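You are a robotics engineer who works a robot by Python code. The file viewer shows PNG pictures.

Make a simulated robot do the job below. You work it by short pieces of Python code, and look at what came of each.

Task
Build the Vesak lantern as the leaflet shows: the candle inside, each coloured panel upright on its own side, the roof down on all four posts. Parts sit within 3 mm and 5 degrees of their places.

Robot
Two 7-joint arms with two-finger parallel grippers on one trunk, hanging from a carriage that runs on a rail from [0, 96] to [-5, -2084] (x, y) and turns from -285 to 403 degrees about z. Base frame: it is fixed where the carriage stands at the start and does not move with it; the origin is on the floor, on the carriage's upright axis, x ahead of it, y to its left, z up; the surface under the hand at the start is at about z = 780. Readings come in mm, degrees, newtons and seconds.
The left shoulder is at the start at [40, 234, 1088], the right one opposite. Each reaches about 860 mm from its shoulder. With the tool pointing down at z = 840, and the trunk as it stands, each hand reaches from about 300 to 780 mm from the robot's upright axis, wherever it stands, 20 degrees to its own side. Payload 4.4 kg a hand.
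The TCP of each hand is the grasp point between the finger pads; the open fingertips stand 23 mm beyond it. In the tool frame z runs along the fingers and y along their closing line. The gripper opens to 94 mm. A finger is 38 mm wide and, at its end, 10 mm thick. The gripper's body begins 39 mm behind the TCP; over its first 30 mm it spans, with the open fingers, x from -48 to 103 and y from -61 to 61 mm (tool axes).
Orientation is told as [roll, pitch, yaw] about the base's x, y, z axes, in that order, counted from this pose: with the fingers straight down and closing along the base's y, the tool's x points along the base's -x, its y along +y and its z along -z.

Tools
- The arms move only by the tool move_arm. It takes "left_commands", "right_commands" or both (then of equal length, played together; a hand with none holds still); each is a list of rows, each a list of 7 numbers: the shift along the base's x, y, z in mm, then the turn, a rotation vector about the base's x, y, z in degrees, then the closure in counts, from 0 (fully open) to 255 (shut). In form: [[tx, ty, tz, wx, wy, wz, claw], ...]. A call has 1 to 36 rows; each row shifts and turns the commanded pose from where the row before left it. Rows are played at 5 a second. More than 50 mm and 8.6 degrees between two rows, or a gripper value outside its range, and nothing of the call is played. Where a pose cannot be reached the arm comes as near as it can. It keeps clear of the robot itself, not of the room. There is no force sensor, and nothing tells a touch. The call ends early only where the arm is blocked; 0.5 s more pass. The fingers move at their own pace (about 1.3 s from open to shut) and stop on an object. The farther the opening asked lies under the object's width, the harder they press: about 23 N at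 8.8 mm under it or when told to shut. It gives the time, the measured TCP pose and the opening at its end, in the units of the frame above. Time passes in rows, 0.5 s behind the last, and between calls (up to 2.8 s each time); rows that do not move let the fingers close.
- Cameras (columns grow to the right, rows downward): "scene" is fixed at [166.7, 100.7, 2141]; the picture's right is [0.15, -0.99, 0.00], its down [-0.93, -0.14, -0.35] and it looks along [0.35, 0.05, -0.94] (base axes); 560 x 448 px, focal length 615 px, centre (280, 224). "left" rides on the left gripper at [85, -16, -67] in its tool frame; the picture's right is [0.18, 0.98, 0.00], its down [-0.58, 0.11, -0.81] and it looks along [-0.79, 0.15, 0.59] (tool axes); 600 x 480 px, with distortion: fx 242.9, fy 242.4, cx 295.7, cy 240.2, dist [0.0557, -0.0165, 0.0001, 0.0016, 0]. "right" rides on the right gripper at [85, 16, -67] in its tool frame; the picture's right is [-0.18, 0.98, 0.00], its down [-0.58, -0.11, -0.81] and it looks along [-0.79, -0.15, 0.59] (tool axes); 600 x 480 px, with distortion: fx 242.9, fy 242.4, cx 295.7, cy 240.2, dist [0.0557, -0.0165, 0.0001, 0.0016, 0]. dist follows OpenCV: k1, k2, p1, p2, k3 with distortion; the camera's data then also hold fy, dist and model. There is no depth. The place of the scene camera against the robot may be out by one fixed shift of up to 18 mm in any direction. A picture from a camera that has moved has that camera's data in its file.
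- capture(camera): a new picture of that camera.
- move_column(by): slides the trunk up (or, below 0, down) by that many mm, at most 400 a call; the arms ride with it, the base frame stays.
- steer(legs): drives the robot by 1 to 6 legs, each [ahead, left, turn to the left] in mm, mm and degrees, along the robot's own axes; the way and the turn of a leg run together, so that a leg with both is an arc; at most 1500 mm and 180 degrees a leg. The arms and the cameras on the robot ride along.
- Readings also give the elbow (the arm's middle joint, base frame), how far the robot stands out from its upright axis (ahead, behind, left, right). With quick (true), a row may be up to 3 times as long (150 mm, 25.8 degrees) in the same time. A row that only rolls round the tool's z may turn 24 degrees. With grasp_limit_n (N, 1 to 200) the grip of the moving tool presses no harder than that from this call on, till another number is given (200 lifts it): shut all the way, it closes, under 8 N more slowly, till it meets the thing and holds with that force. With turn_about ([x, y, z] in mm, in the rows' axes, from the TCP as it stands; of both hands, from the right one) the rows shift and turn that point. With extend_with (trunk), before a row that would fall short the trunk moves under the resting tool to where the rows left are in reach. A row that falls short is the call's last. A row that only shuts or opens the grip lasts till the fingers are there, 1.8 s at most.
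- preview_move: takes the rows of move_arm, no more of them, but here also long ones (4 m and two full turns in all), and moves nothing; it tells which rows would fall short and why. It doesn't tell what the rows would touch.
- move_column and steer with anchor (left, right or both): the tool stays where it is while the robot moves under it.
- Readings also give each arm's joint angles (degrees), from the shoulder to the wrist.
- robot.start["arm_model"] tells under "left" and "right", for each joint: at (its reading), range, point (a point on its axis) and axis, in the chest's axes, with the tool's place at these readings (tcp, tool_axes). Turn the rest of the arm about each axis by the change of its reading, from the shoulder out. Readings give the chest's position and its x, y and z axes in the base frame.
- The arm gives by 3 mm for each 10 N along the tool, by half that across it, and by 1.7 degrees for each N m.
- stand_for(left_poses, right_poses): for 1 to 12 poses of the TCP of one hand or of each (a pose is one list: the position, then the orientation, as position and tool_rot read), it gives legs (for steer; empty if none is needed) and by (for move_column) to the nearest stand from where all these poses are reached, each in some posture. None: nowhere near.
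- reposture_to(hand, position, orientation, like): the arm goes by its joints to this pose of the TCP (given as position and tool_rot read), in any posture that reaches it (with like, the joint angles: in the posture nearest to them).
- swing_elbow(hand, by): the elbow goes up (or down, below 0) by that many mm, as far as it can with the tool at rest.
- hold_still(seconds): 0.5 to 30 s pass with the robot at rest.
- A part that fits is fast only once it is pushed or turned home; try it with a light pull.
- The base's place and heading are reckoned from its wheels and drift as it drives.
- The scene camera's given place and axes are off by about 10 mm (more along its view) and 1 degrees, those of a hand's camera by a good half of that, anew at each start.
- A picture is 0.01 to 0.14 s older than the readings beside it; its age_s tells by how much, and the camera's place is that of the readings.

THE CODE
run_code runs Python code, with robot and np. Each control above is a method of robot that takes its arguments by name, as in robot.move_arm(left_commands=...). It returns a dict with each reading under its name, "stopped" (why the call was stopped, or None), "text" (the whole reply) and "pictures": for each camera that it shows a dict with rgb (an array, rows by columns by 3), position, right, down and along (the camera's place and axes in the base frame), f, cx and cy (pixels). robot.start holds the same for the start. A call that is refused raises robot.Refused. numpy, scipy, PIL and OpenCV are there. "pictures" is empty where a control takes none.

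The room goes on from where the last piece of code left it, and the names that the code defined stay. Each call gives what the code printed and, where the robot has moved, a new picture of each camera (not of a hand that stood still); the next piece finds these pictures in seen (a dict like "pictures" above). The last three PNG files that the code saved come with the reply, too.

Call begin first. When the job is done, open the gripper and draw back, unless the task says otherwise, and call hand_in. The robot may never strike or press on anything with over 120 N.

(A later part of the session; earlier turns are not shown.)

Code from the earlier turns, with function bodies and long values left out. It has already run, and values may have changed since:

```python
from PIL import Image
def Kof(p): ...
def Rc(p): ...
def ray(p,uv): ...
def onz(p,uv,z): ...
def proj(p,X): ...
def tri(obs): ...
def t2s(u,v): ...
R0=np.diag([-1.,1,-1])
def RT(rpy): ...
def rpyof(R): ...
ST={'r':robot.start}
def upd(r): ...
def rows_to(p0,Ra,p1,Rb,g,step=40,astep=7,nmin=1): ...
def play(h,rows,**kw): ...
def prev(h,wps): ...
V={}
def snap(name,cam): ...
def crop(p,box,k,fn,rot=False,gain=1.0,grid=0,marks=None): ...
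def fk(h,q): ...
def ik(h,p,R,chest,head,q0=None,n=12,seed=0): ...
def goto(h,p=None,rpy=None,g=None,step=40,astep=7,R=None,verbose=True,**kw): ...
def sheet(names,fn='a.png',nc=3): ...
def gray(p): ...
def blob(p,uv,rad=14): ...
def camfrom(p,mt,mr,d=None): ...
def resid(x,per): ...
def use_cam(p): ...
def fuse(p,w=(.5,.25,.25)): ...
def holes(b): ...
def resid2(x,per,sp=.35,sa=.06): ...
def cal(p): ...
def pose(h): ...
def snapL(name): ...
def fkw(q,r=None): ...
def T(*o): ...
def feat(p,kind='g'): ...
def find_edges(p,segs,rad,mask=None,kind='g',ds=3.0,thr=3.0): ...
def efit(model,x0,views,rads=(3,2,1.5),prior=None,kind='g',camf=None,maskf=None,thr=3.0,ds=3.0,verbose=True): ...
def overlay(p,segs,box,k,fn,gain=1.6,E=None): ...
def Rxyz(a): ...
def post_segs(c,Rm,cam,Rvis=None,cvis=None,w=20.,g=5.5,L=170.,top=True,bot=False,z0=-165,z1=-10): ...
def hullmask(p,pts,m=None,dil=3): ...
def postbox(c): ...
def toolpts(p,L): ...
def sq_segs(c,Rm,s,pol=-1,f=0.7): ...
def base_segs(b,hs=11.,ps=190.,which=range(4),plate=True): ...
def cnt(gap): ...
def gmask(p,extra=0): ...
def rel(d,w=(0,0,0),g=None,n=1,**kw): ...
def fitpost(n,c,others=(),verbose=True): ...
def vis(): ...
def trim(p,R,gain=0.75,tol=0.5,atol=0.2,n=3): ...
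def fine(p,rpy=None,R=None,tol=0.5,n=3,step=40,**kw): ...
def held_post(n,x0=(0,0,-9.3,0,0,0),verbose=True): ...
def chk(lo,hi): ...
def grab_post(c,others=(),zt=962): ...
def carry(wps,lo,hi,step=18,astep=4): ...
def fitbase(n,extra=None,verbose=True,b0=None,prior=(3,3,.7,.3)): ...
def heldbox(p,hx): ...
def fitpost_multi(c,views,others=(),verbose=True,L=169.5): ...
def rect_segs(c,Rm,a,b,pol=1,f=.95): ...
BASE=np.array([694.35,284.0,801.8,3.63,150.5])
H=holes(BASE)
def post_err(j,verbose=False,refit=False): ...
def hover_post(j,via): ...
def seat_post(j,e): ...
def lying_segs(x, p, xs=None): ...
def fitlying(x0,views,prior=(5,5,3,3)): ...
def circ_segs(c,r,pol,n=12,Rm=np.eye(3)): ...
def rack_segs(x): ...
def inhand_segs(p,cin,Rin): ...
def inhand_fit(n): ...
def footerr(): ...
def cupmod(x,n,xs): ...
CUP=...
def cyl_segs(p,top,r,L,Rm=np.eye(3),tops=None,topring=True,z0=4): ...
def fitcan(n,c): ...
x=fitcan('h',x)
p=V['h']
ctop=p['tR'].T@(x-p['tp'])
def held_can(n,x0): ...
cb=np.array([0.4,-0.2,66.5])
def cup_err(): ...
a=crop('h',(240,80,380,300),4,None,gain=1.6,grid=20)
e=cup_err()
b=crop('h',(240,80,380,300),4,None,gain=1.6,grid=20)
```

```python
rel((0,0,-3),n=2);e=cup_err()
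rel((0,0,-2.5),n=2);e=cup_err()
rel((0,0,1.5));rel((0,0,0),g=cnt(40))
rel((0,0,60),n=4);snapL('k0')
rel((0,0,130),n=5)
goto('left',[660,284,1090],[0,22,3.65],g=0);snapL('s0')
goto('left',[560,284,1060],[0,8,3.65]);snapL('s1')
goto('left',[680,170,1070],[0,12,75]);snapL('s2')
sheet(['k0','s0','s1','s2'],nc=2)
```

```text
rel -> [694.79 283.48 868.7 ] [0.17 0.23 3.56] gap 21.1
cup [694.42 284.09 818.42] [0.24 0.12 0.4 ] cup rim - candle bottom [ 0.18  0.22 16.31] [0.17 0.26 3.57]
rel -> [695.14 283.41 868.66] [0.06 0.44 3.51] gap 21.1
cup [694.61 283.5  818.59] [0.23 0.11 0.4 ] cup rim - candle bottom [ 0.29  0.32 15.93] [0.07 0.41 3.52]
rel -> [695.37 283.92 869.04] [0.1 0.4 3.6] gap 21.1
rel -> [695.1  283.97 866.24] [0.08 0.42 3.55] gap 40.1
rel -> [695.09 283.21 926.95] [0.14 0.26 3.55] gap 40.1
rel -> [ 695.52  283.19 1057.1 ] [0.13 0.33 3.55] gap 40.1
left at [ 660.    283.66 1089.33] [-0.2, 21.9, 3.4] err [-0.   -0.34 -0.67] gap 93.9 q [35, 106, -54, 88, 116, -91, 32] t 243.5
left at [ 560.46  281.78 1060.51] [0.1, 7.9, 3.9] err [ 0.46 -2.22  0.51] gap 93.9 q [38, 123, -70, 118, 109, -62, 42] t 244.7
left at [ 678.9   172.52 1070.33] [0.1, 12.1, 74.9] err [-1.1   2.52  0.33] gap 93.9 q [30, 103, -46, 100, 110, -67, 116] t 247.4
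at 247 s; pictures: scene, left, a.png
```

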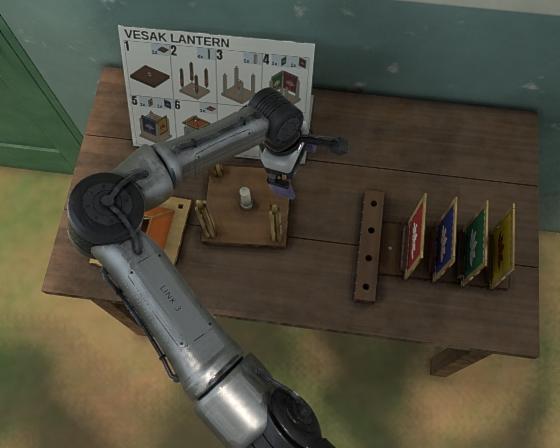

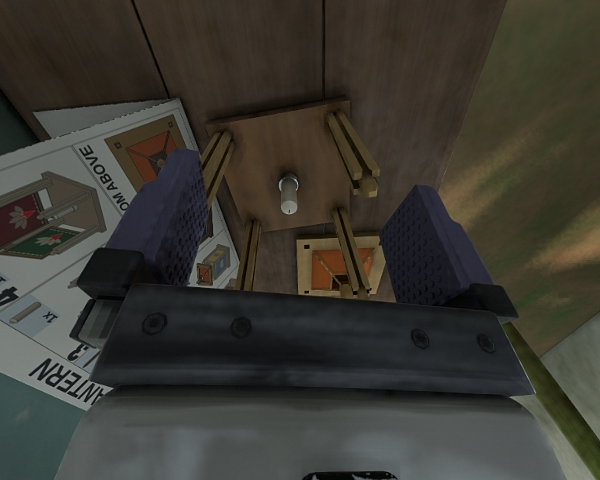

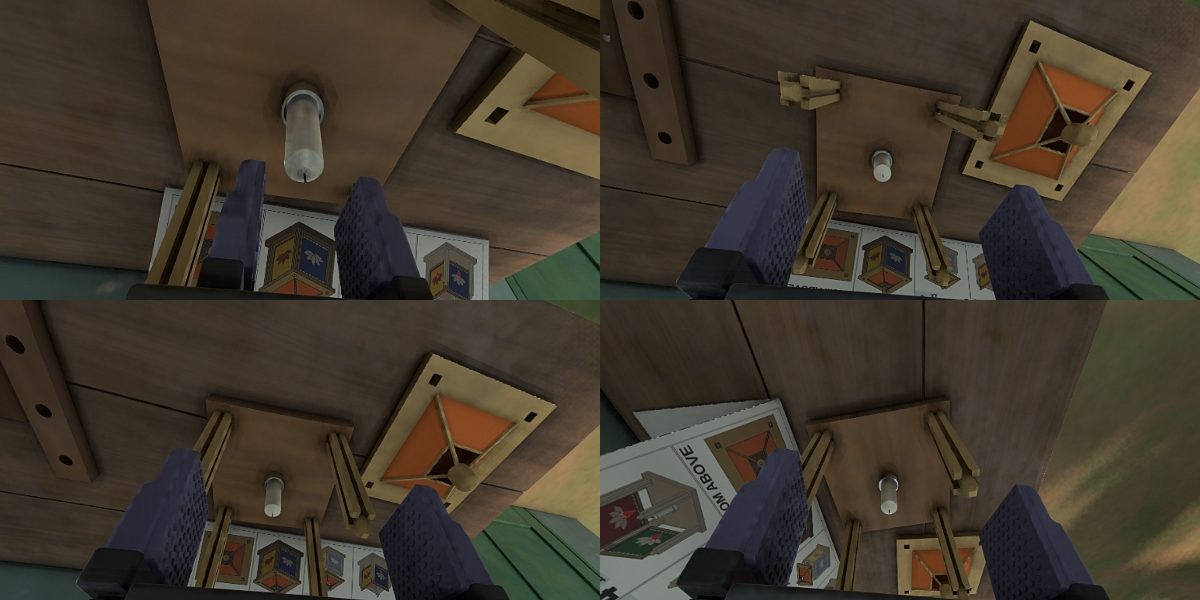

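```python
for n in('s0','s1','s2'): b=fitbase(n,[postbox(h) for h in H])
PT=[]
for j in range(4):
    x=fitpost_multi([*H[j][:2],972,3.63],['s0','s1','s2'],[H[k] for k in range(4) if k!=j]);PT.append(x);print('   hole',H[j])
goto('left',[620,50,1080],[0,10,0])
views=[([600,-130,1080],[0,15,0]),([600,-270,1080],[0,15,0]),([540,-200,1060],[0,0,0]),([630,-140,1080],[0,10,-70])]
print(prev('left',views))
for i,(P,a) in enumerate(views):
    goto('left',P,a); snapL('n%d'%i)
sheet(['n%d'%i for i in range(4)],nc=2)
```

```text
N 261 median px 0.07
base [694.08 284.3  801.22   3.65] [0.04 0.06 0.16 0.04]
N 197 median px 0.08
base [694.42 283.92 801.81   3.62] [0.09 0.09 0.2  0.05]
N 201 median px 0.08
base [694.44 284.31 802.28   3.66] [0.09 0.08 0.2  0.05]
N 492 median px 0.13
post [614.9  353.88 973.27   3.7    0.1   -0.03] [0.11 0.09 0.29 0.34 0.06 0.06] foot [614.97 354.19 803.77]
   hole [614.49 354.33 801.8 ]
N 544 median px 0.14
post [764.87 364.4  971.83   5.29  -0.14   0.14] [0.15 0.14 0.57 0.37 0.08 0.1 ] foot [764.49 363.95 802.33]
   hole [764.68 363.86 801.8 ]
N 466 median px 0.11
post [774.22 213.93 971.54   4.72   0.11  -0.07] [0.12 0.07 0.67 0.23 0.04 0.07] foot [774.4  214.26 802.04]
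   hole [774.21 213.67 801.8 ]
N 389 median px 0.09
post [624.58 204.21 971.79   4.73  -0.    -0.02] [0.08 0.09 0.36 0.17 0.06 0.06] foot [624.63 204.2  802.29]
   hole [624.02 204.14 801.8 ]
left at [ 620.34   50.25 1080.72] [-0.1, 10.0, 0.1] err [0.34 0.25 0.72] gap 93.9 q [38, 79, -33, 108, 93, -100, 71] t 250.1
every row is in reach
left at [ 598.66 -129.63 1077.83] [0.1, 14.7, -0.1] err [-1.34  0.37 -2.17] gap 93.9 q [66, 54, -59, 95, 92, -104, 84] t 251.5
left at [ 600.26 -270.31 1081.57] [0.0, 14.8, -0.2] err [ 0.26 -0.31  1.57] gap 93.9 q [76, 34, -67, 72, 89, -103, 82] t 253.5
left at [ 537.98 -197.91 1059.92] [-0.2, 0.0, 0.1] err [-2.02  2.09 -0.08] gap 93.9 q [72, 47, -71, 104, 80, -99, 100] t 254.6
left at [ 633.44 -141.   1079.9 ] [0.1, 10.3, -70.2] err [ 3.44 -1.   -0.1 ] gap 93.9 q [80, 51, -77, 89, 86, -105, 12] t 257.2
at 257 s; pictures: scene, left, a.png
```

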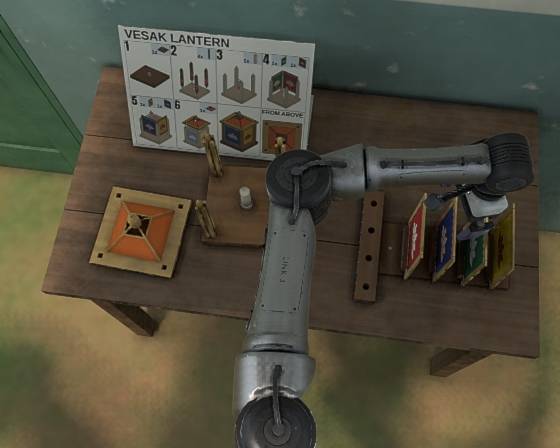

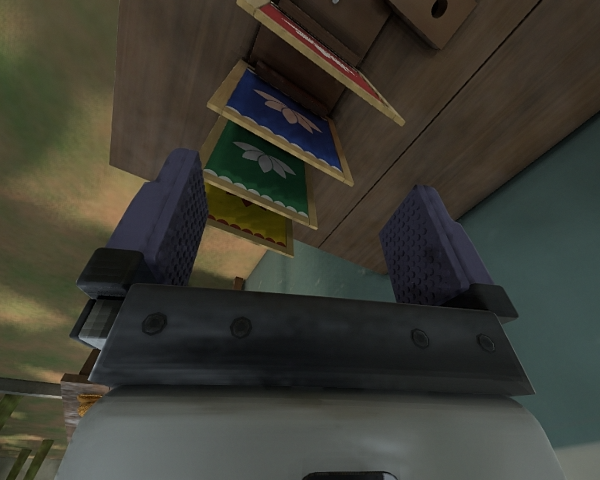

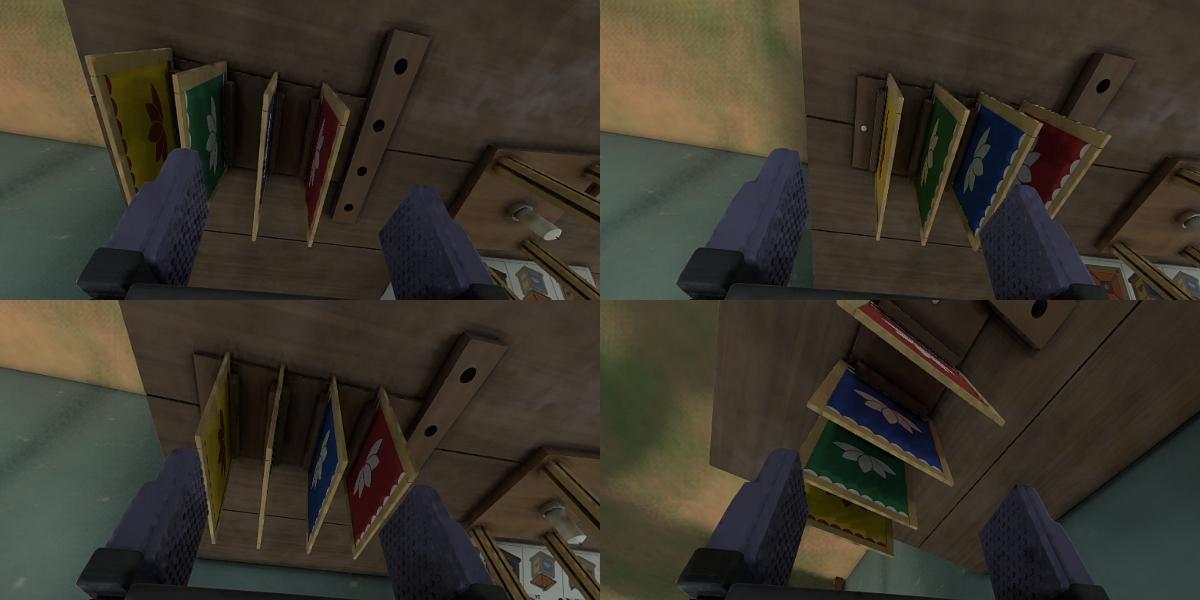

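```python
crop('n0',(160,50,370,260),6,'a.png',grid=10,gain=1.7)
crop('n2',(185,40,425,270),5,'b.png',grid=10,gain=1.7)
crop('n3',(190,0,420,265),5,'c.png',grid=10,gain=1.7)
```

```text
at 257 s; pictures: a.png, b.png, c.png
```

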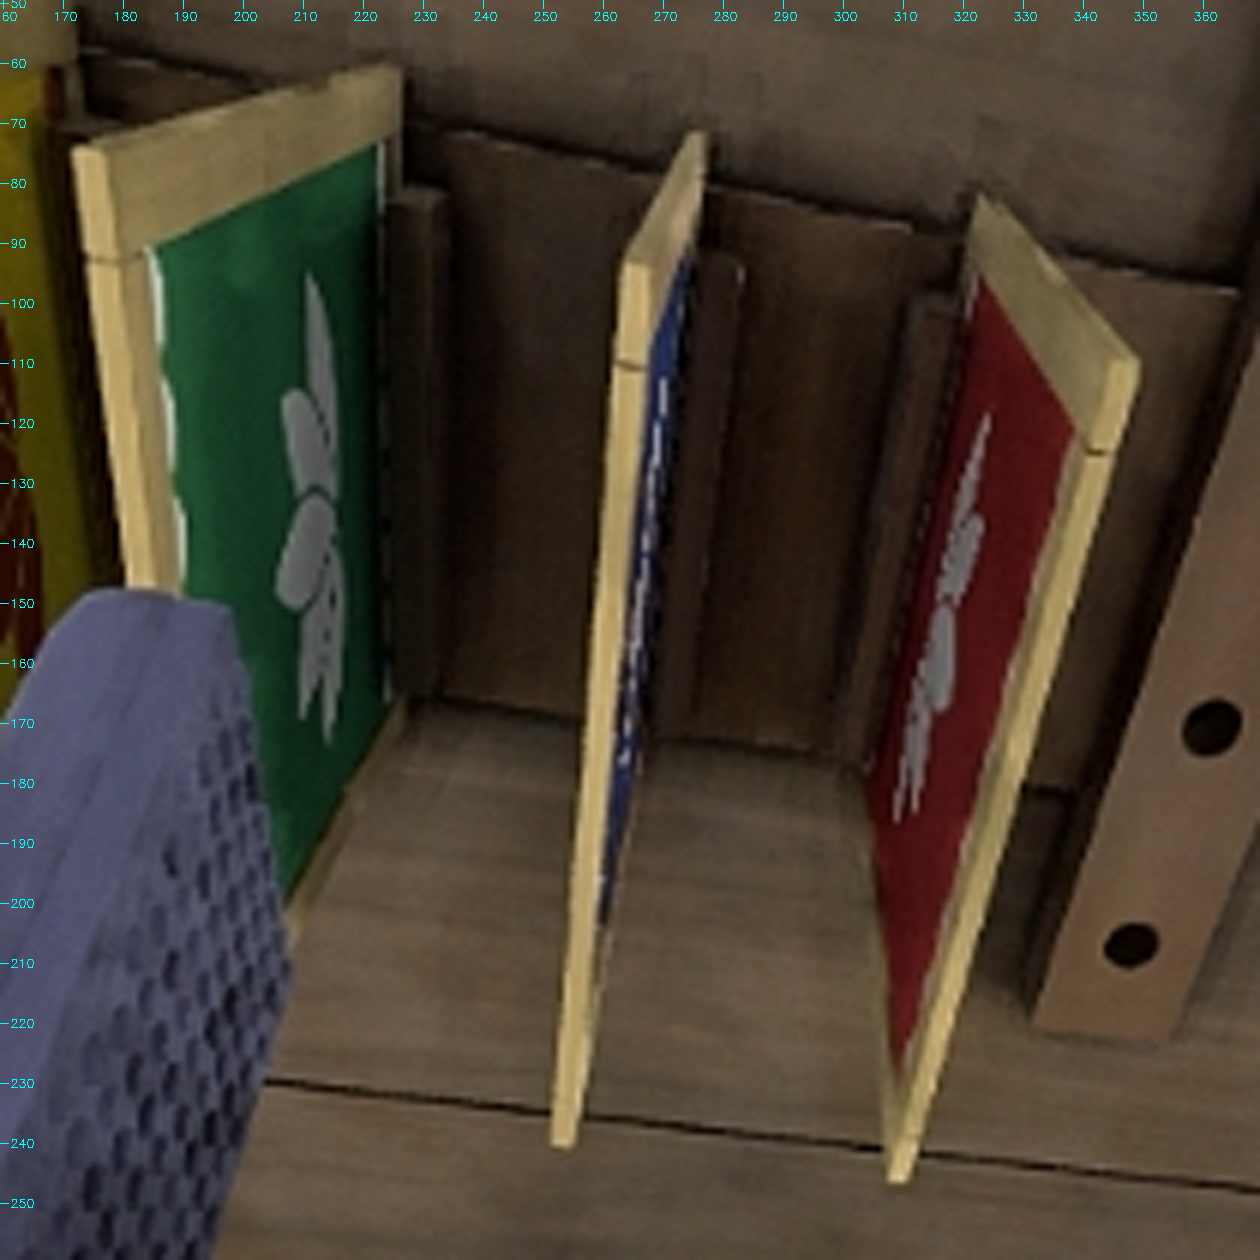

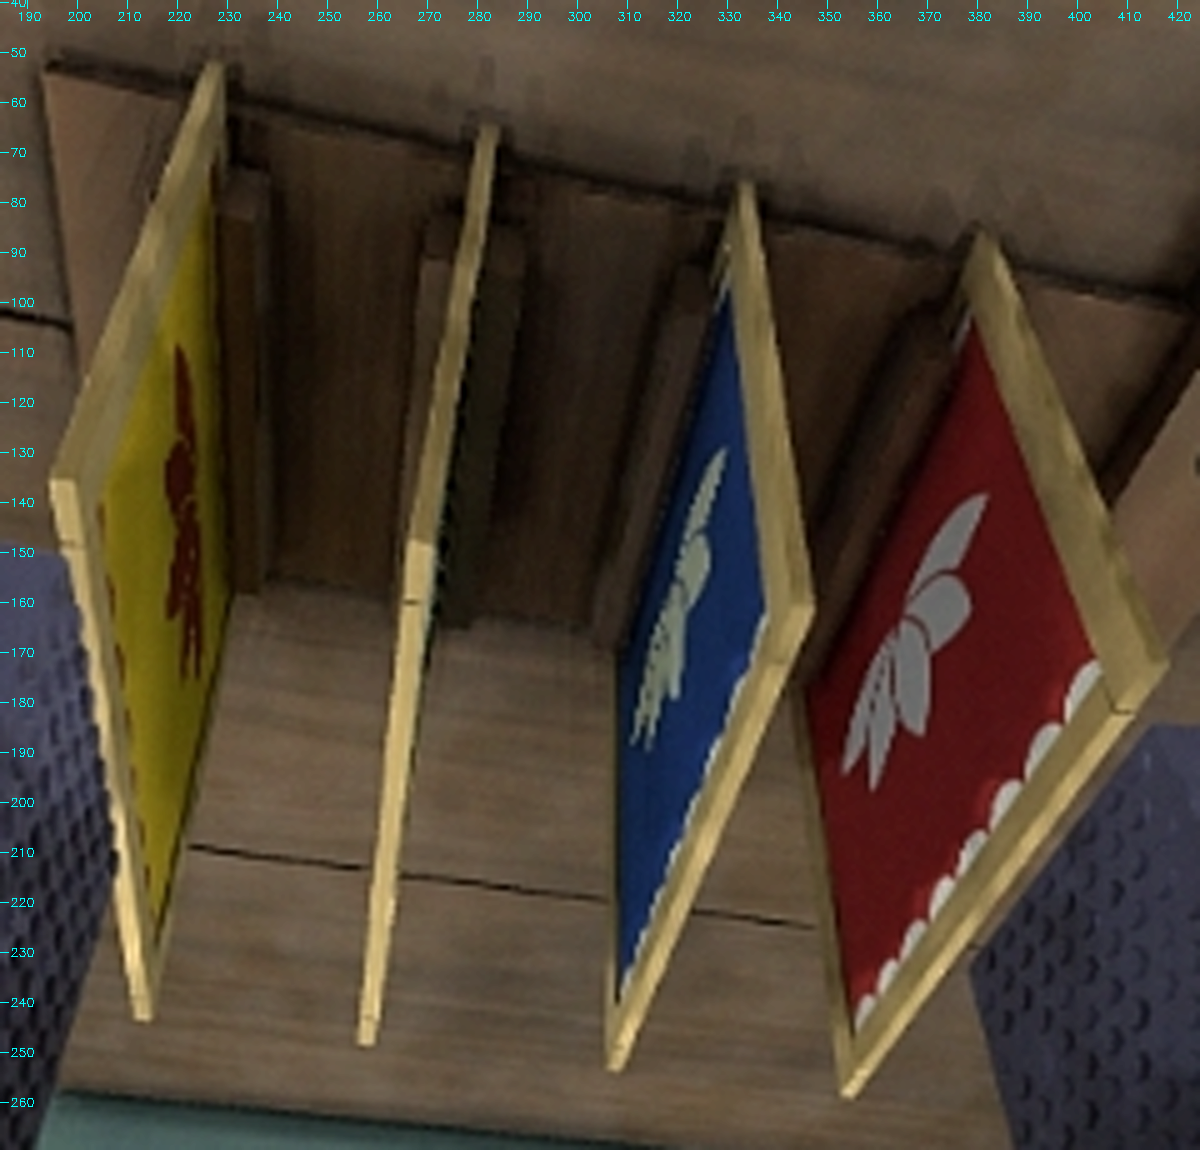

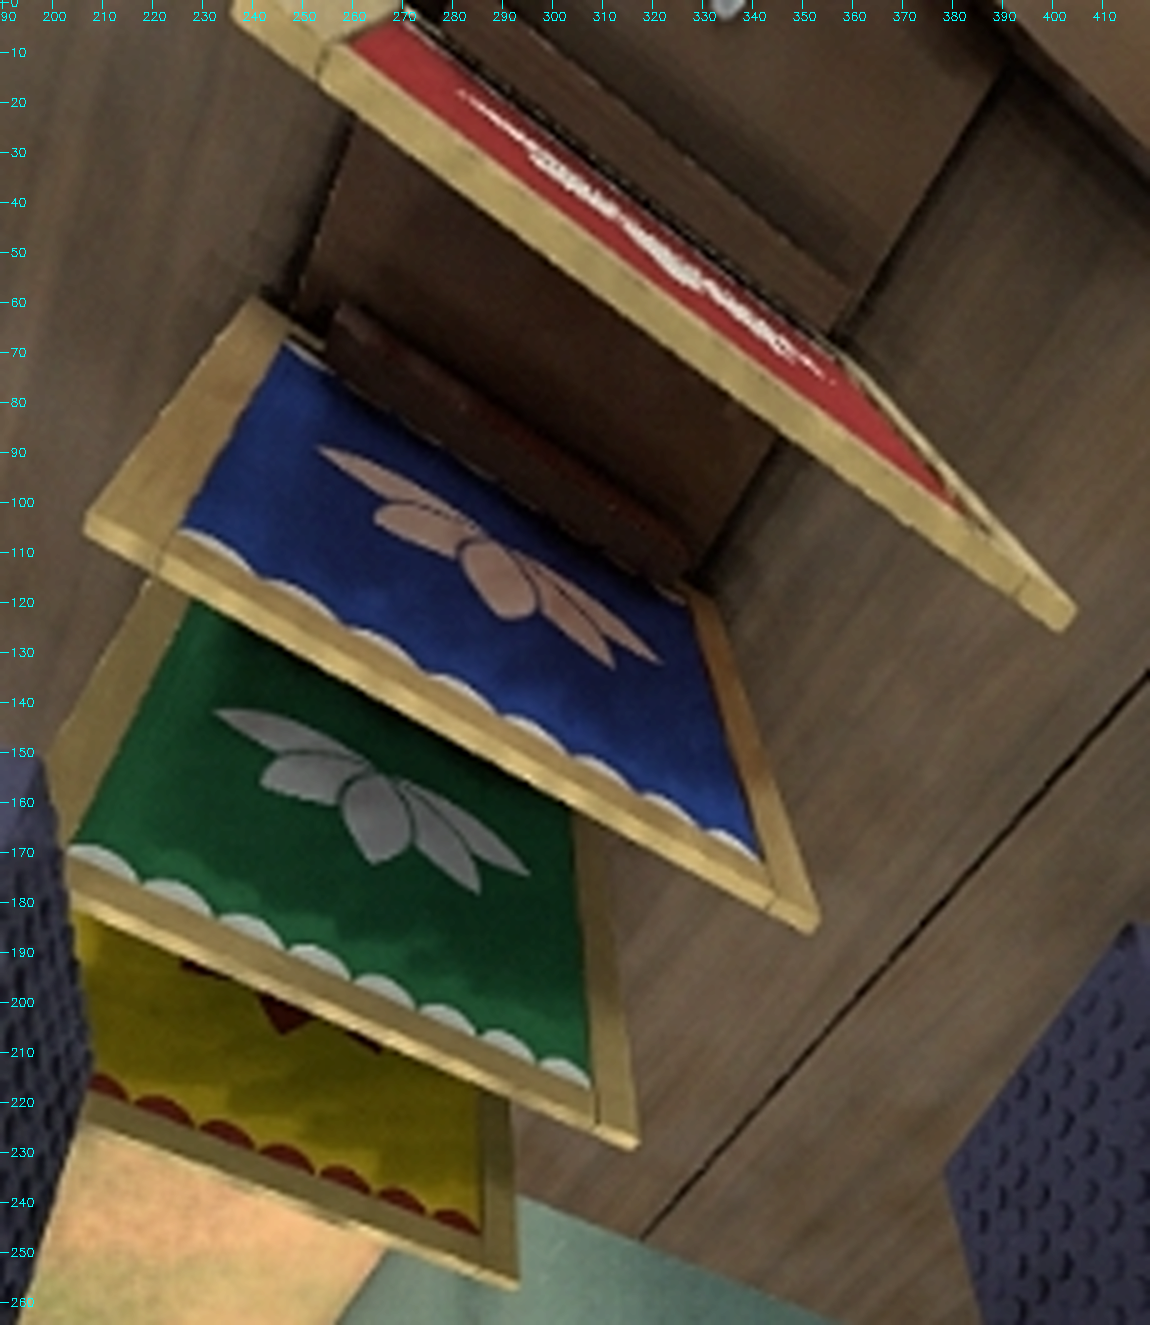

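```python
print('blue');bn=T(('n0',(265.3,93)),('n2',(345,160.5)),('n3',(207,104)));bf=T(('n0',(253.2,240.5)),('n2',(307.3,253.7)),('n3',(352.8,184.5)));bb=T(('n0',(275.7,71.5)),('n2',(333.7,76)),('n3',(240.5,59)))
print('red');rn=T(('n0',(347,109.5)),('n2',(415.5,171.5)));rf=T(('n0',(309,246.5)),('n2',(354,258.7)),('n3',(403,123.5)))
print('green');gn=T(('n0',(174.2,74)),('n2',(268.4,147.7)));gf=T(('n2',(257.7,248.5)),('n3',(316.8,228.2)))
print('yellow');yn=T(('n2',(196.7,135.5)),('n1',(301,98)));yf=T(('n2',(213,243.7)),('n3',(293,256.5)))
def box_edges(c,Rm,dims,loc,f=0.92):
    """silhouette edges of a box centred c; loc = camera in the box's frame (frozen)"""
    h=np.array(dims)/2;S=[]
    for ax in range(3):
        a,b=[k for k in range(3) if k!=ax]
        for sa in(-1,1):
            for sb in(-1,1):
                va=sa*loc[a]>h[a];vb=sb*loc[b]>h[b]
                if va==vb: S.append(None);continue
                m=np.zeros(3);m[a]=sa*h[a];m[b]=sb*h[b];d=np.zeros(3);d[ax]=h[ax]*(f if h[ax]>5 else .6)
                i=m.copy();i[b if va else a]*=0.2
                S.append((c+Rm@(m-d),c+Rm@(m+d),c+Rm@i,1))
    return S
PW,PTH,PH=138.,4.,168.
def panel_pose(x): Rm=Rxyz([x[4],x[5],x[3]]);return np.array(x[:3]),Rm
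def panel_segs(x,cam,xs,dims=None):
    dims=(PW,PTH,PH) if dims is None else dims
    t,Rm=panel_pose(x);ts,Rs=panel_pose(xs)
    return box_edges(t-Rm[:,2]*dims[2]/2,Rm,dims,Rs.T@(cam-(ts-Rs[:,2]*PH/2)))
def panelbox(x,dims=None):
    dims=(PW,PTH,PH) if dims is None else dims
    t,Rm=panel_pose(x);return np.array([t+Rm@np.array([a*dims[0]/2,b*dims[1]/2,-c*dims[2]]) for a in(-1,-.5,0,.5,1) for b in(-1,1) for c in(0,.3,.6,1)])
PN={k:np.r_[(a+b)/2,np.degrees(np.arctan2(*(b-a)[1::-1])),0,0] for k,(a,b) in dict(red=(rn,rf),blue=(bn,bf),green=(gn,gf),yellow=(yn,yf)).items()}
print(PN)
```

```text
blue
[ 566.19 -156.27  954.89] [0.63 0.31 0.31]
[ 705.11 -156.19  955.28] [0.26 0.33 0.36]
[ 567.   -150.42  784.69] [0.85 0.4  0.44]
red
[566.61 -93.96 954.62] [0.52 0.5 ]
[704.68 -94.24 955.95] [0.05 0.29 0.43]
green
[ 565.88 -218.38  954.96] [0.51 0.45]
[ 705.55 -218.67  954.94] [0.32 0.35]
yellow
[ 566.21 -271.08  955.52] [0.52 0.47]
[ 705.19 -271.59  954.73] [0.43 0.4 ]
{'red': array([635.64, -94.1 , 955.29,  -0.12,   0.  ,   0.  ]), 'blue': array([ 635.65, -156.23,  955.09,    0.03,    0.  ,    0.  ]), 'green': array([ 635.72, -218.52,  954.95,   -0.12,    0.  ,    0.  ]), 'yellow': array([ 635.7 , -271.34,  955.13,   -0.21,    0.  ,    0.  ])}
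at 257 s; pictures: none, as the robot has not moved
```

```python
PW,PTH,PH=139.,4.,168.
for k,y0 in zip(('red','blue','green','yellow'),(-90.5,-150.5,-210.5,-270.5)): PN[k][4]=np.degrees(np.arctan2(y0-PN[k][1],168))
def panel_mask(n,k,x=None):
    p=V[n];m=gmask(p);cam=p['position']
    for o,xo in PN.items():
        if o==k: continue
        # o can hide k only if it lies between the camera and k
        if (cam[1]-xo[1])*(xo[1]-PN[k][1])>-300: m=hullmask(p,panelbox(xo),m,2)
    return m
nv=['n0','n1','n2','n3']
for k in PN:
    ms={n:panel_mask(n,k) for n in nv}
    x=efit(lambda x,n,xs:panel_segs(x[:6],V[n]['position'],xs[:6],x[6:9]),[*PN[k],PW,PTH,PH],nv,rads=(3,2,1.5),prior=[3,3,3,2,2,1,2,1,4],maskf=lambda n,x:ms[n],kind='y',ds=2)
    print(k,x,efit.sd);PN[k]=x[:6]
overlay('n2',sum([panel_segs(x,V['n2']['position'],x) for x in PN.values()],[]),(185,40,425,270),5,'b.png')
```

```text
N 426 median px 0.1
red [635.94 -93.88 955.54  -0.06   1.06   0.33 139.12   4.18 162.46] [0.15 0.03 0.12 0.03 0.03 0.06 0.26 0.07 0.49]
N 419 median px 0.1
blue [ 635.8  -156.2   955.69   -0.19    1.71    0.01  139.13    3.54  168.34] [0.1  0.03 0.12 0.03 0.03 0.05 0.17 0.09 0.51]
N 404 median px 0.18
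green [ 635.6  -218.47  954.8    -0.41    1.46   -0.18  139.26    4.2   168.71] [0.11 0.03 0.12 0.04 0.04 0.06 0.2  0.09 1.03]
N 293 median px 0.12
yellow [ 633.6  -271.5   953.04   -0.26   -0.22    0.29  135.45    5.    171.62] [0.44 0.07 0.25 0.05 0.05 0.06 0.88 0.17 1.63]
at 257 s; pictures: b.png
```

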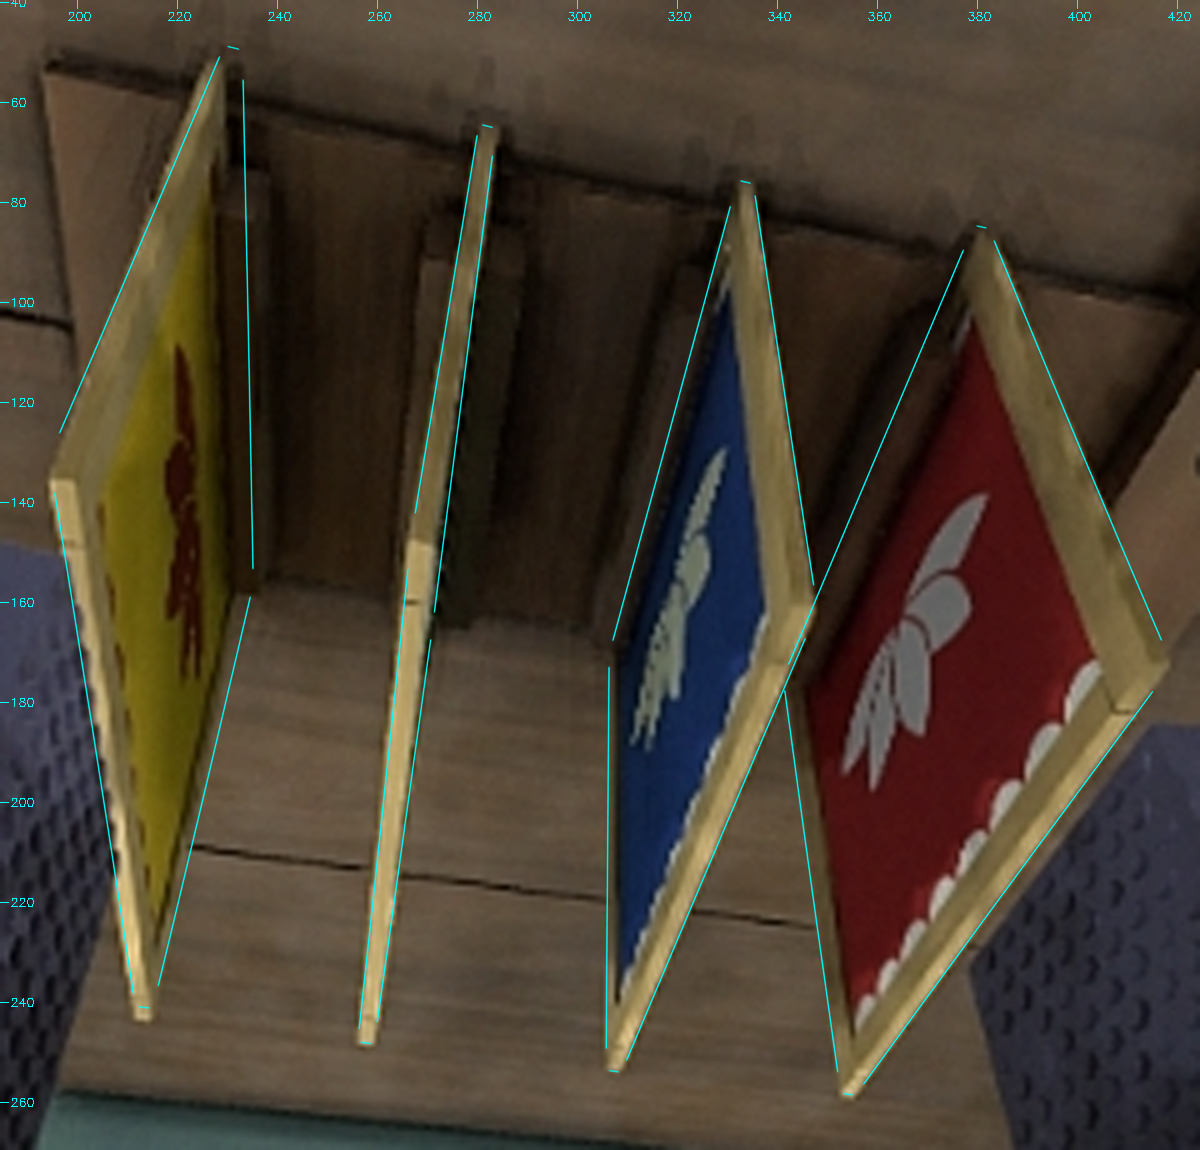

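```python
PW,PTH,PH=139.2,4.,166.5
PN={'red':np.array([635.8,-93.9,955.4,-.15,1.55,0]),'blue':np.array([635.8,-156.2,955.4,-.15,1.55,0]),'green':np.array([635.7,-218.5,955.2,-.2,1.55,0]),'yellow':np.array([635.7,-271.4,955.2,-.2,-1.55,0])}
SLOT={k:v[1]+4.7*np.sign(v[4]) for k,v in PN.items()}
goto('left',[630,-170,1060],[0,0,0],g=cnt(30))
r=upd(robot.move_column(by=100));print(r['chest position'],r['left_position'])
mid=lambda a,b:(H[a]+H[b])/2
gm=mid(0,1)
print(prev('left',[([635.7,SLOT['green'],950],[0,0,0]),([635.7,SLOT['green'],1172],[0,0,0]),([gm[0],gm[1],1172],[0,0,3.63]),([gm[0],gm[1],962],[0,0,3.63])]))
def fitpanel(n,k,verbose=True):
    m=panel_mask(n,k)
    x=efit(lambda x,n,xs:panel_segs(x,V[n]['position'],xs),PN[k],[n],rads=(3,2,1.5),prior=[2,2,.5,.3,.3,.1],maskf=lambda n,x:m,kind='y',ds=2,verbose=False)
    if verbose: print(k,x,efit.sd,'tcp',V[n]['tp'],rpyof(V[n]['tR']))
    return x
def hover_panel(k):
    fine([PN[k][0],SLOT[k],1000],[0,0,PN[k][3]],step=30,n=1,g=cnt(30))
    snapL('h');x=fitpanel('h',k)
    return x
x=hover_panel('green')
overlay('h',panel_segs(x,V['h']['position'],x),(200,0,420,290),4,'a.png')
```

```text
left at [ 629.35 -170.29 1060.86] [0.3, 0.1, 0.3] err [-0.65 -0.29  0.86] gap 29.8 q [75, 51, -73, 92, 80, -96, 84] t 259.7
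[1.0, 0.3, 1350.4] [629.5, -170.7, 1159.2]
every row is in reach
at [ 636.62 -212.95 1001.03] [-0.19  0.02 -0.36] err [0.92 0.85 1.03] gap 29.8 q [65, 41, -79, 75, 73, -80, 79] t 263.7
green [ 637.43 -218.04  955.27   -0.11    3.     -0.  ] [0.82 0.07 0.47 0.03 0.02 0.1 ] tcp [ 636.4  -212.59 1000.72] [-0.16  0.01 -0.36]
at 264 s; pictures: scene, right, left, a.png
```

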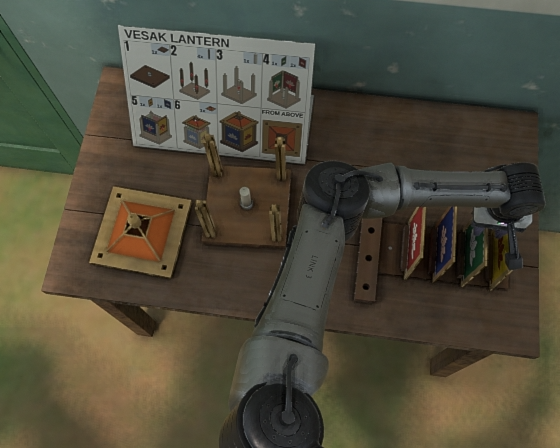

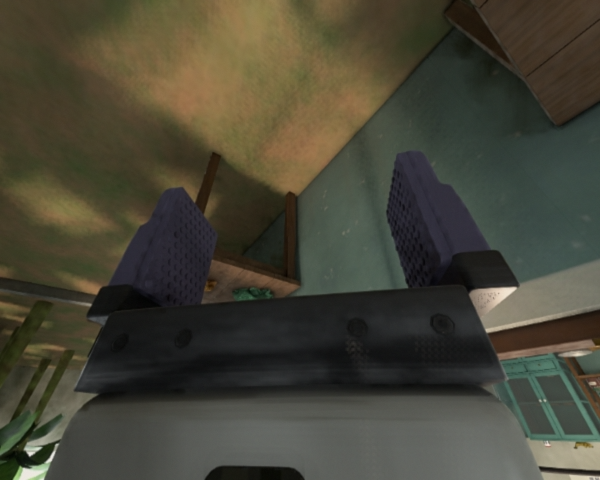

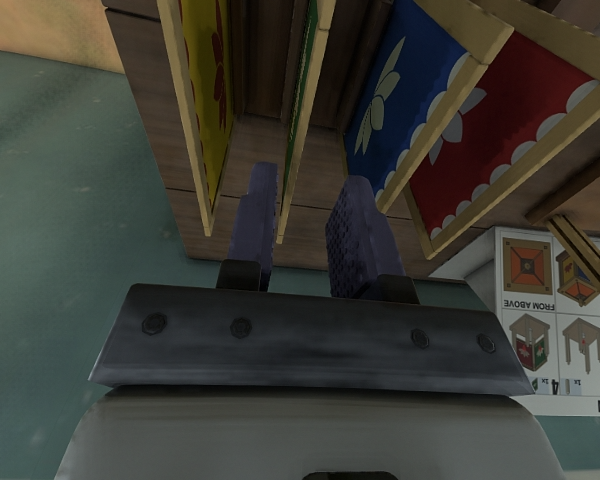

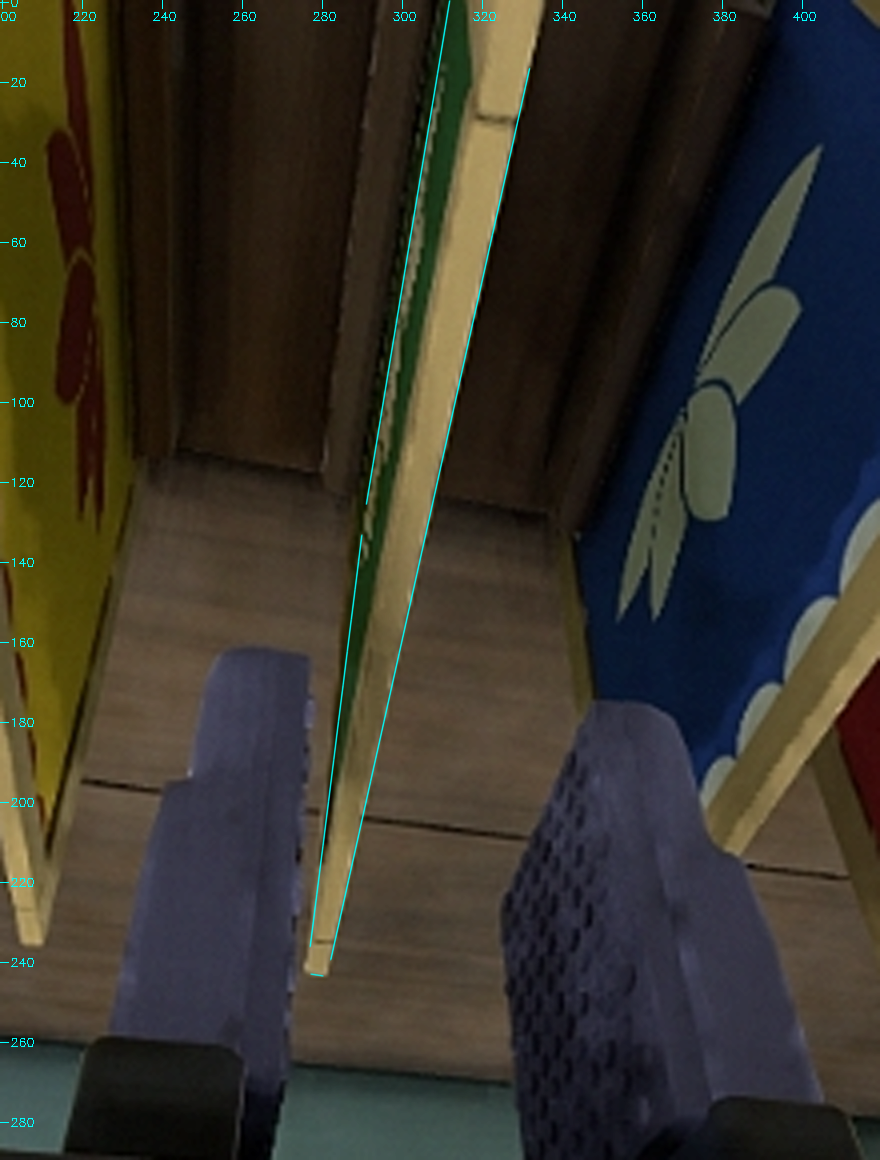

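```python
def grab_panel(k):
    global pin,Rpin
    Rg=RT([0,0,PN[k][3]])
    fine([PN[k][0],SLOT[k],949],R=Rg,step=18,n=2)
    p=snapL(k+'0');print(p['tp'],rpyof(p['tR']))
    rel((0,0,0),g=255);chk(1,6)
    p=snapL(k+'1')
    top=np.array([PN[k][0],p['tp'][1],PN[k][2]])
    pin=p['tR'].T@(top-p['tp']);pitch=rpyof(p['tR'])[1];Rpin=R0@Rxyz([0,-pitch,0]);print('in hand',pin,'pitch',pitch)
    rel((0,0,12),n=3);chk(1,6);snapL(k+'2')
    rel((0,0,25),n=3);chk(1,6);snapL(k+'3')
def heldp_segs(p,d=np.zeros(6)):
    Rm=p['tR']@Rpin@Rxyz(d[3:6]);t=p['tp']+p['tR']@(pin+Rpin@d[:3])
    R00=p['tR']@Rpin;c0=p['tp']+p['tR']@pin-R00[:,2]*PH/2
    return box_edges(t-Rm[:,2]*PH/2,Rm,(PW,PTH,PH),R00.T@(p['position']-c0))
grab_panel('green')
Image.fromarray(np.hstack([overlay(n,heldp_segs(V[n]) if i else [],(250,0,370,290),4,None) for i,n in enumerate(['green0','green1','green2','green3'])])).save('a.png')
```

```text
at [ 635.16 -214.57  949.54] [ 0.39 -0.4  -0.38] err [-0.54 -0.77  0.54] gap 29.8 q [61, 37, -80, 69, 71, -75, 77] t 266.1
[ 635.12 -214.34  949.2 ] [ 0.39 -0.4  -0.4 ]
rel -> [ 635.4  -214.02  948.65] [ 0.47 -0.42  0.16] gap 3.4
in hand [-0.42  0.06 -6.77] pitch -0.42653395184394266
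rel -> [ 635.27 -212.84  959.83] [ 0.35 -0.42  0.13] gap 3.4
rel -> [ 635.17 -213.5   985.68] [ 0.44 -0.41  0.1 ] gap 3.4
at 269 s; pictures: scene, left, a.png
```

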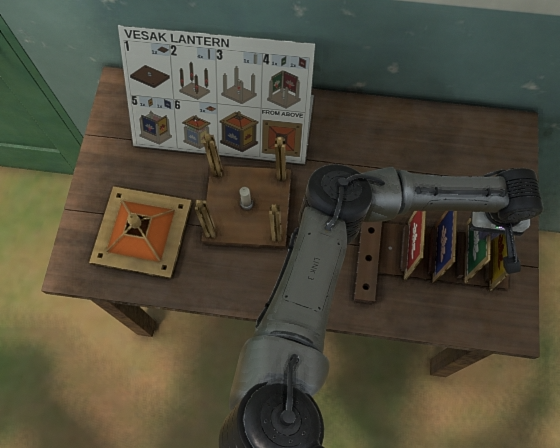

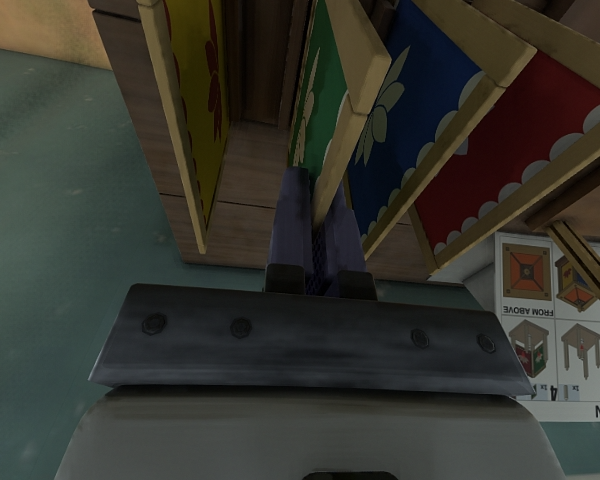

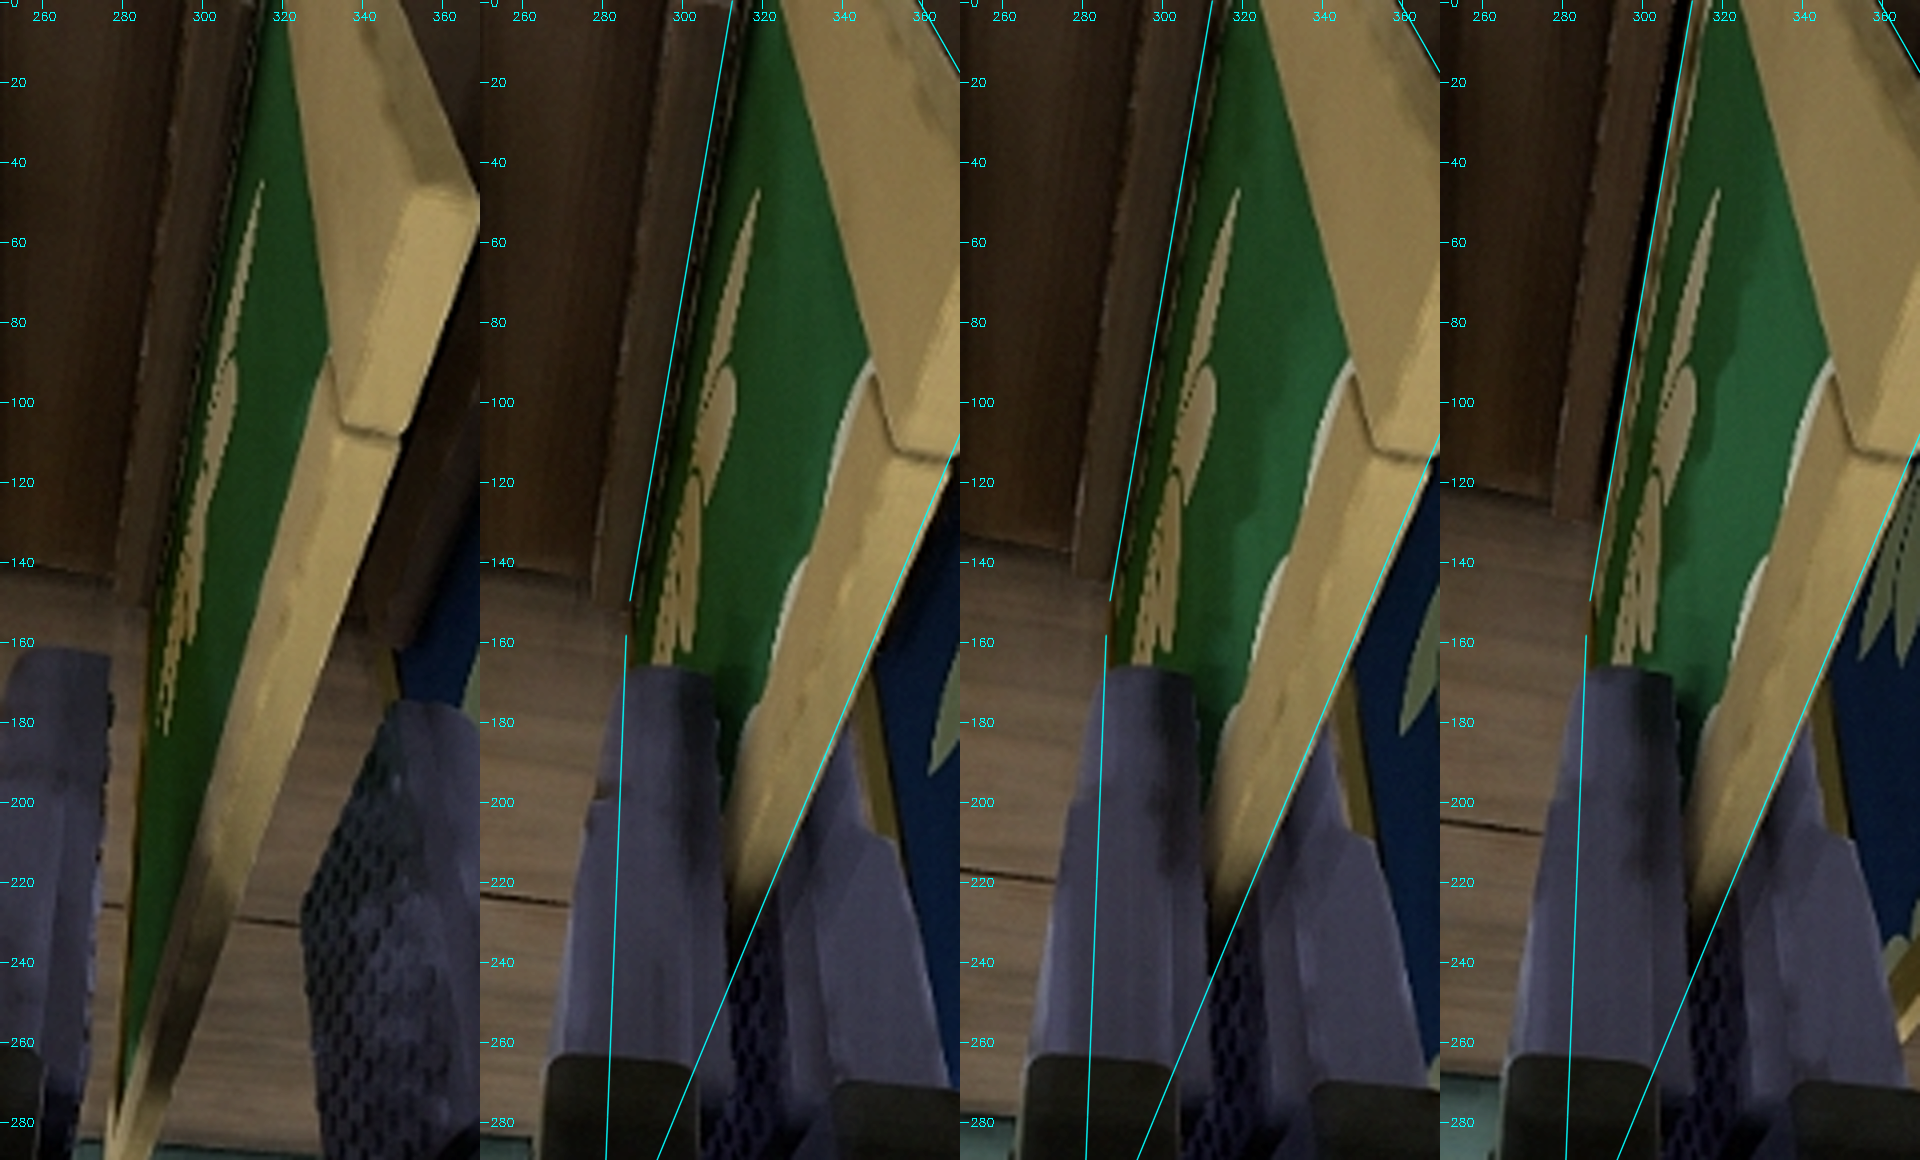

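```python
def side(a,b):
    return (H[a]+H[b])/2
def panel_target(a,b,yaw,zbot):
    """TCP pose that puts the held panel upright between posts a,b with its lower edge at zbot"""
    Rm=Rxyz([0,0,yaw]);Rt=Rm@Rpin.T;c=side(a,b)
    return np.array([c[0],c[1],zbot+PH])-Rt@pin,Rt
def carry_panel(a,b,yaw,via):
    q,Rq=pose('left')
    goto('left',[q[0],q[1],1172],R=Rq,step=22);chk(1,6)
    P,Rt=panel_target(a,b,yaw,1010)
    for w in via: goto('left',[*w[:2],1172],[0,0,w[2]],step=22,astep=5);chk(1,6)
    goto('left',P,R=Rt,step=20,astep=5);chk(1,6)
    P,Rt=panel_target(a,b,yaw,1000);fine(P,R=Rt,n=2,step=10);chk(1,6)
carry_panel(0,1,3.63,[(650,100,3.63)])
p=snapL('h')
def lantern_segs(x,p,xs,posts=range(4)):
    b=[*x[:4],150.5];Hh=holes(b);Hs=holes([*xs[:4],150.5]);Rm=Rxyz([0,0,x[3]]);Rs=Rxyz([0,0,xs[3]])
    S=sq_segs(np.array(x[:3]),Rm,190.5,1,0.95)
    for j in posts: S+=post_segs(Hh[j]+[0,0,170.3],Rm,p['position'],Rs,Hs[j]+[0,0,170.3],w=20.15,g=5,z0=-160)
    return S
overlay('h',heldp_segs(p)+lantern_segs(BASE,p,BASE,[1,2]),(100,0,420,290),4,'a.png')
```

```text
left at [ 636.67 -214.97 1171.28] [0.4, -0.4, 0.1] err [ 1.5  -1.47 -0.72] gap 3.4 q [80, 44, -76, 83, 81, -96, 83] t 271.4
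left at [ 647.75  101.09 1172.67] [-0.1, 0.3, 3.5] err [-2.25  1.09  0.67] gap 3.4 q [67, 90, -70, 110, 89, -87, 68] t 274.9
left at [ 691.77  359.18 1167.85] [-0.1, -0.2, 3.5] err [ 2.55  0.16 -1.87] gap 3.4 q [70, 110, -84, 89, 97, -77, 27] t 278.2
at [ 689.57  359.64 1160.49] [-0.13 -0.25  3.48] err [0.35 0.62 0.77] gap 3.4 q [70, 110, -85, 89, 97, -76, 27] t 279.8
at 280 s; pictures: scene, left, a.png
```

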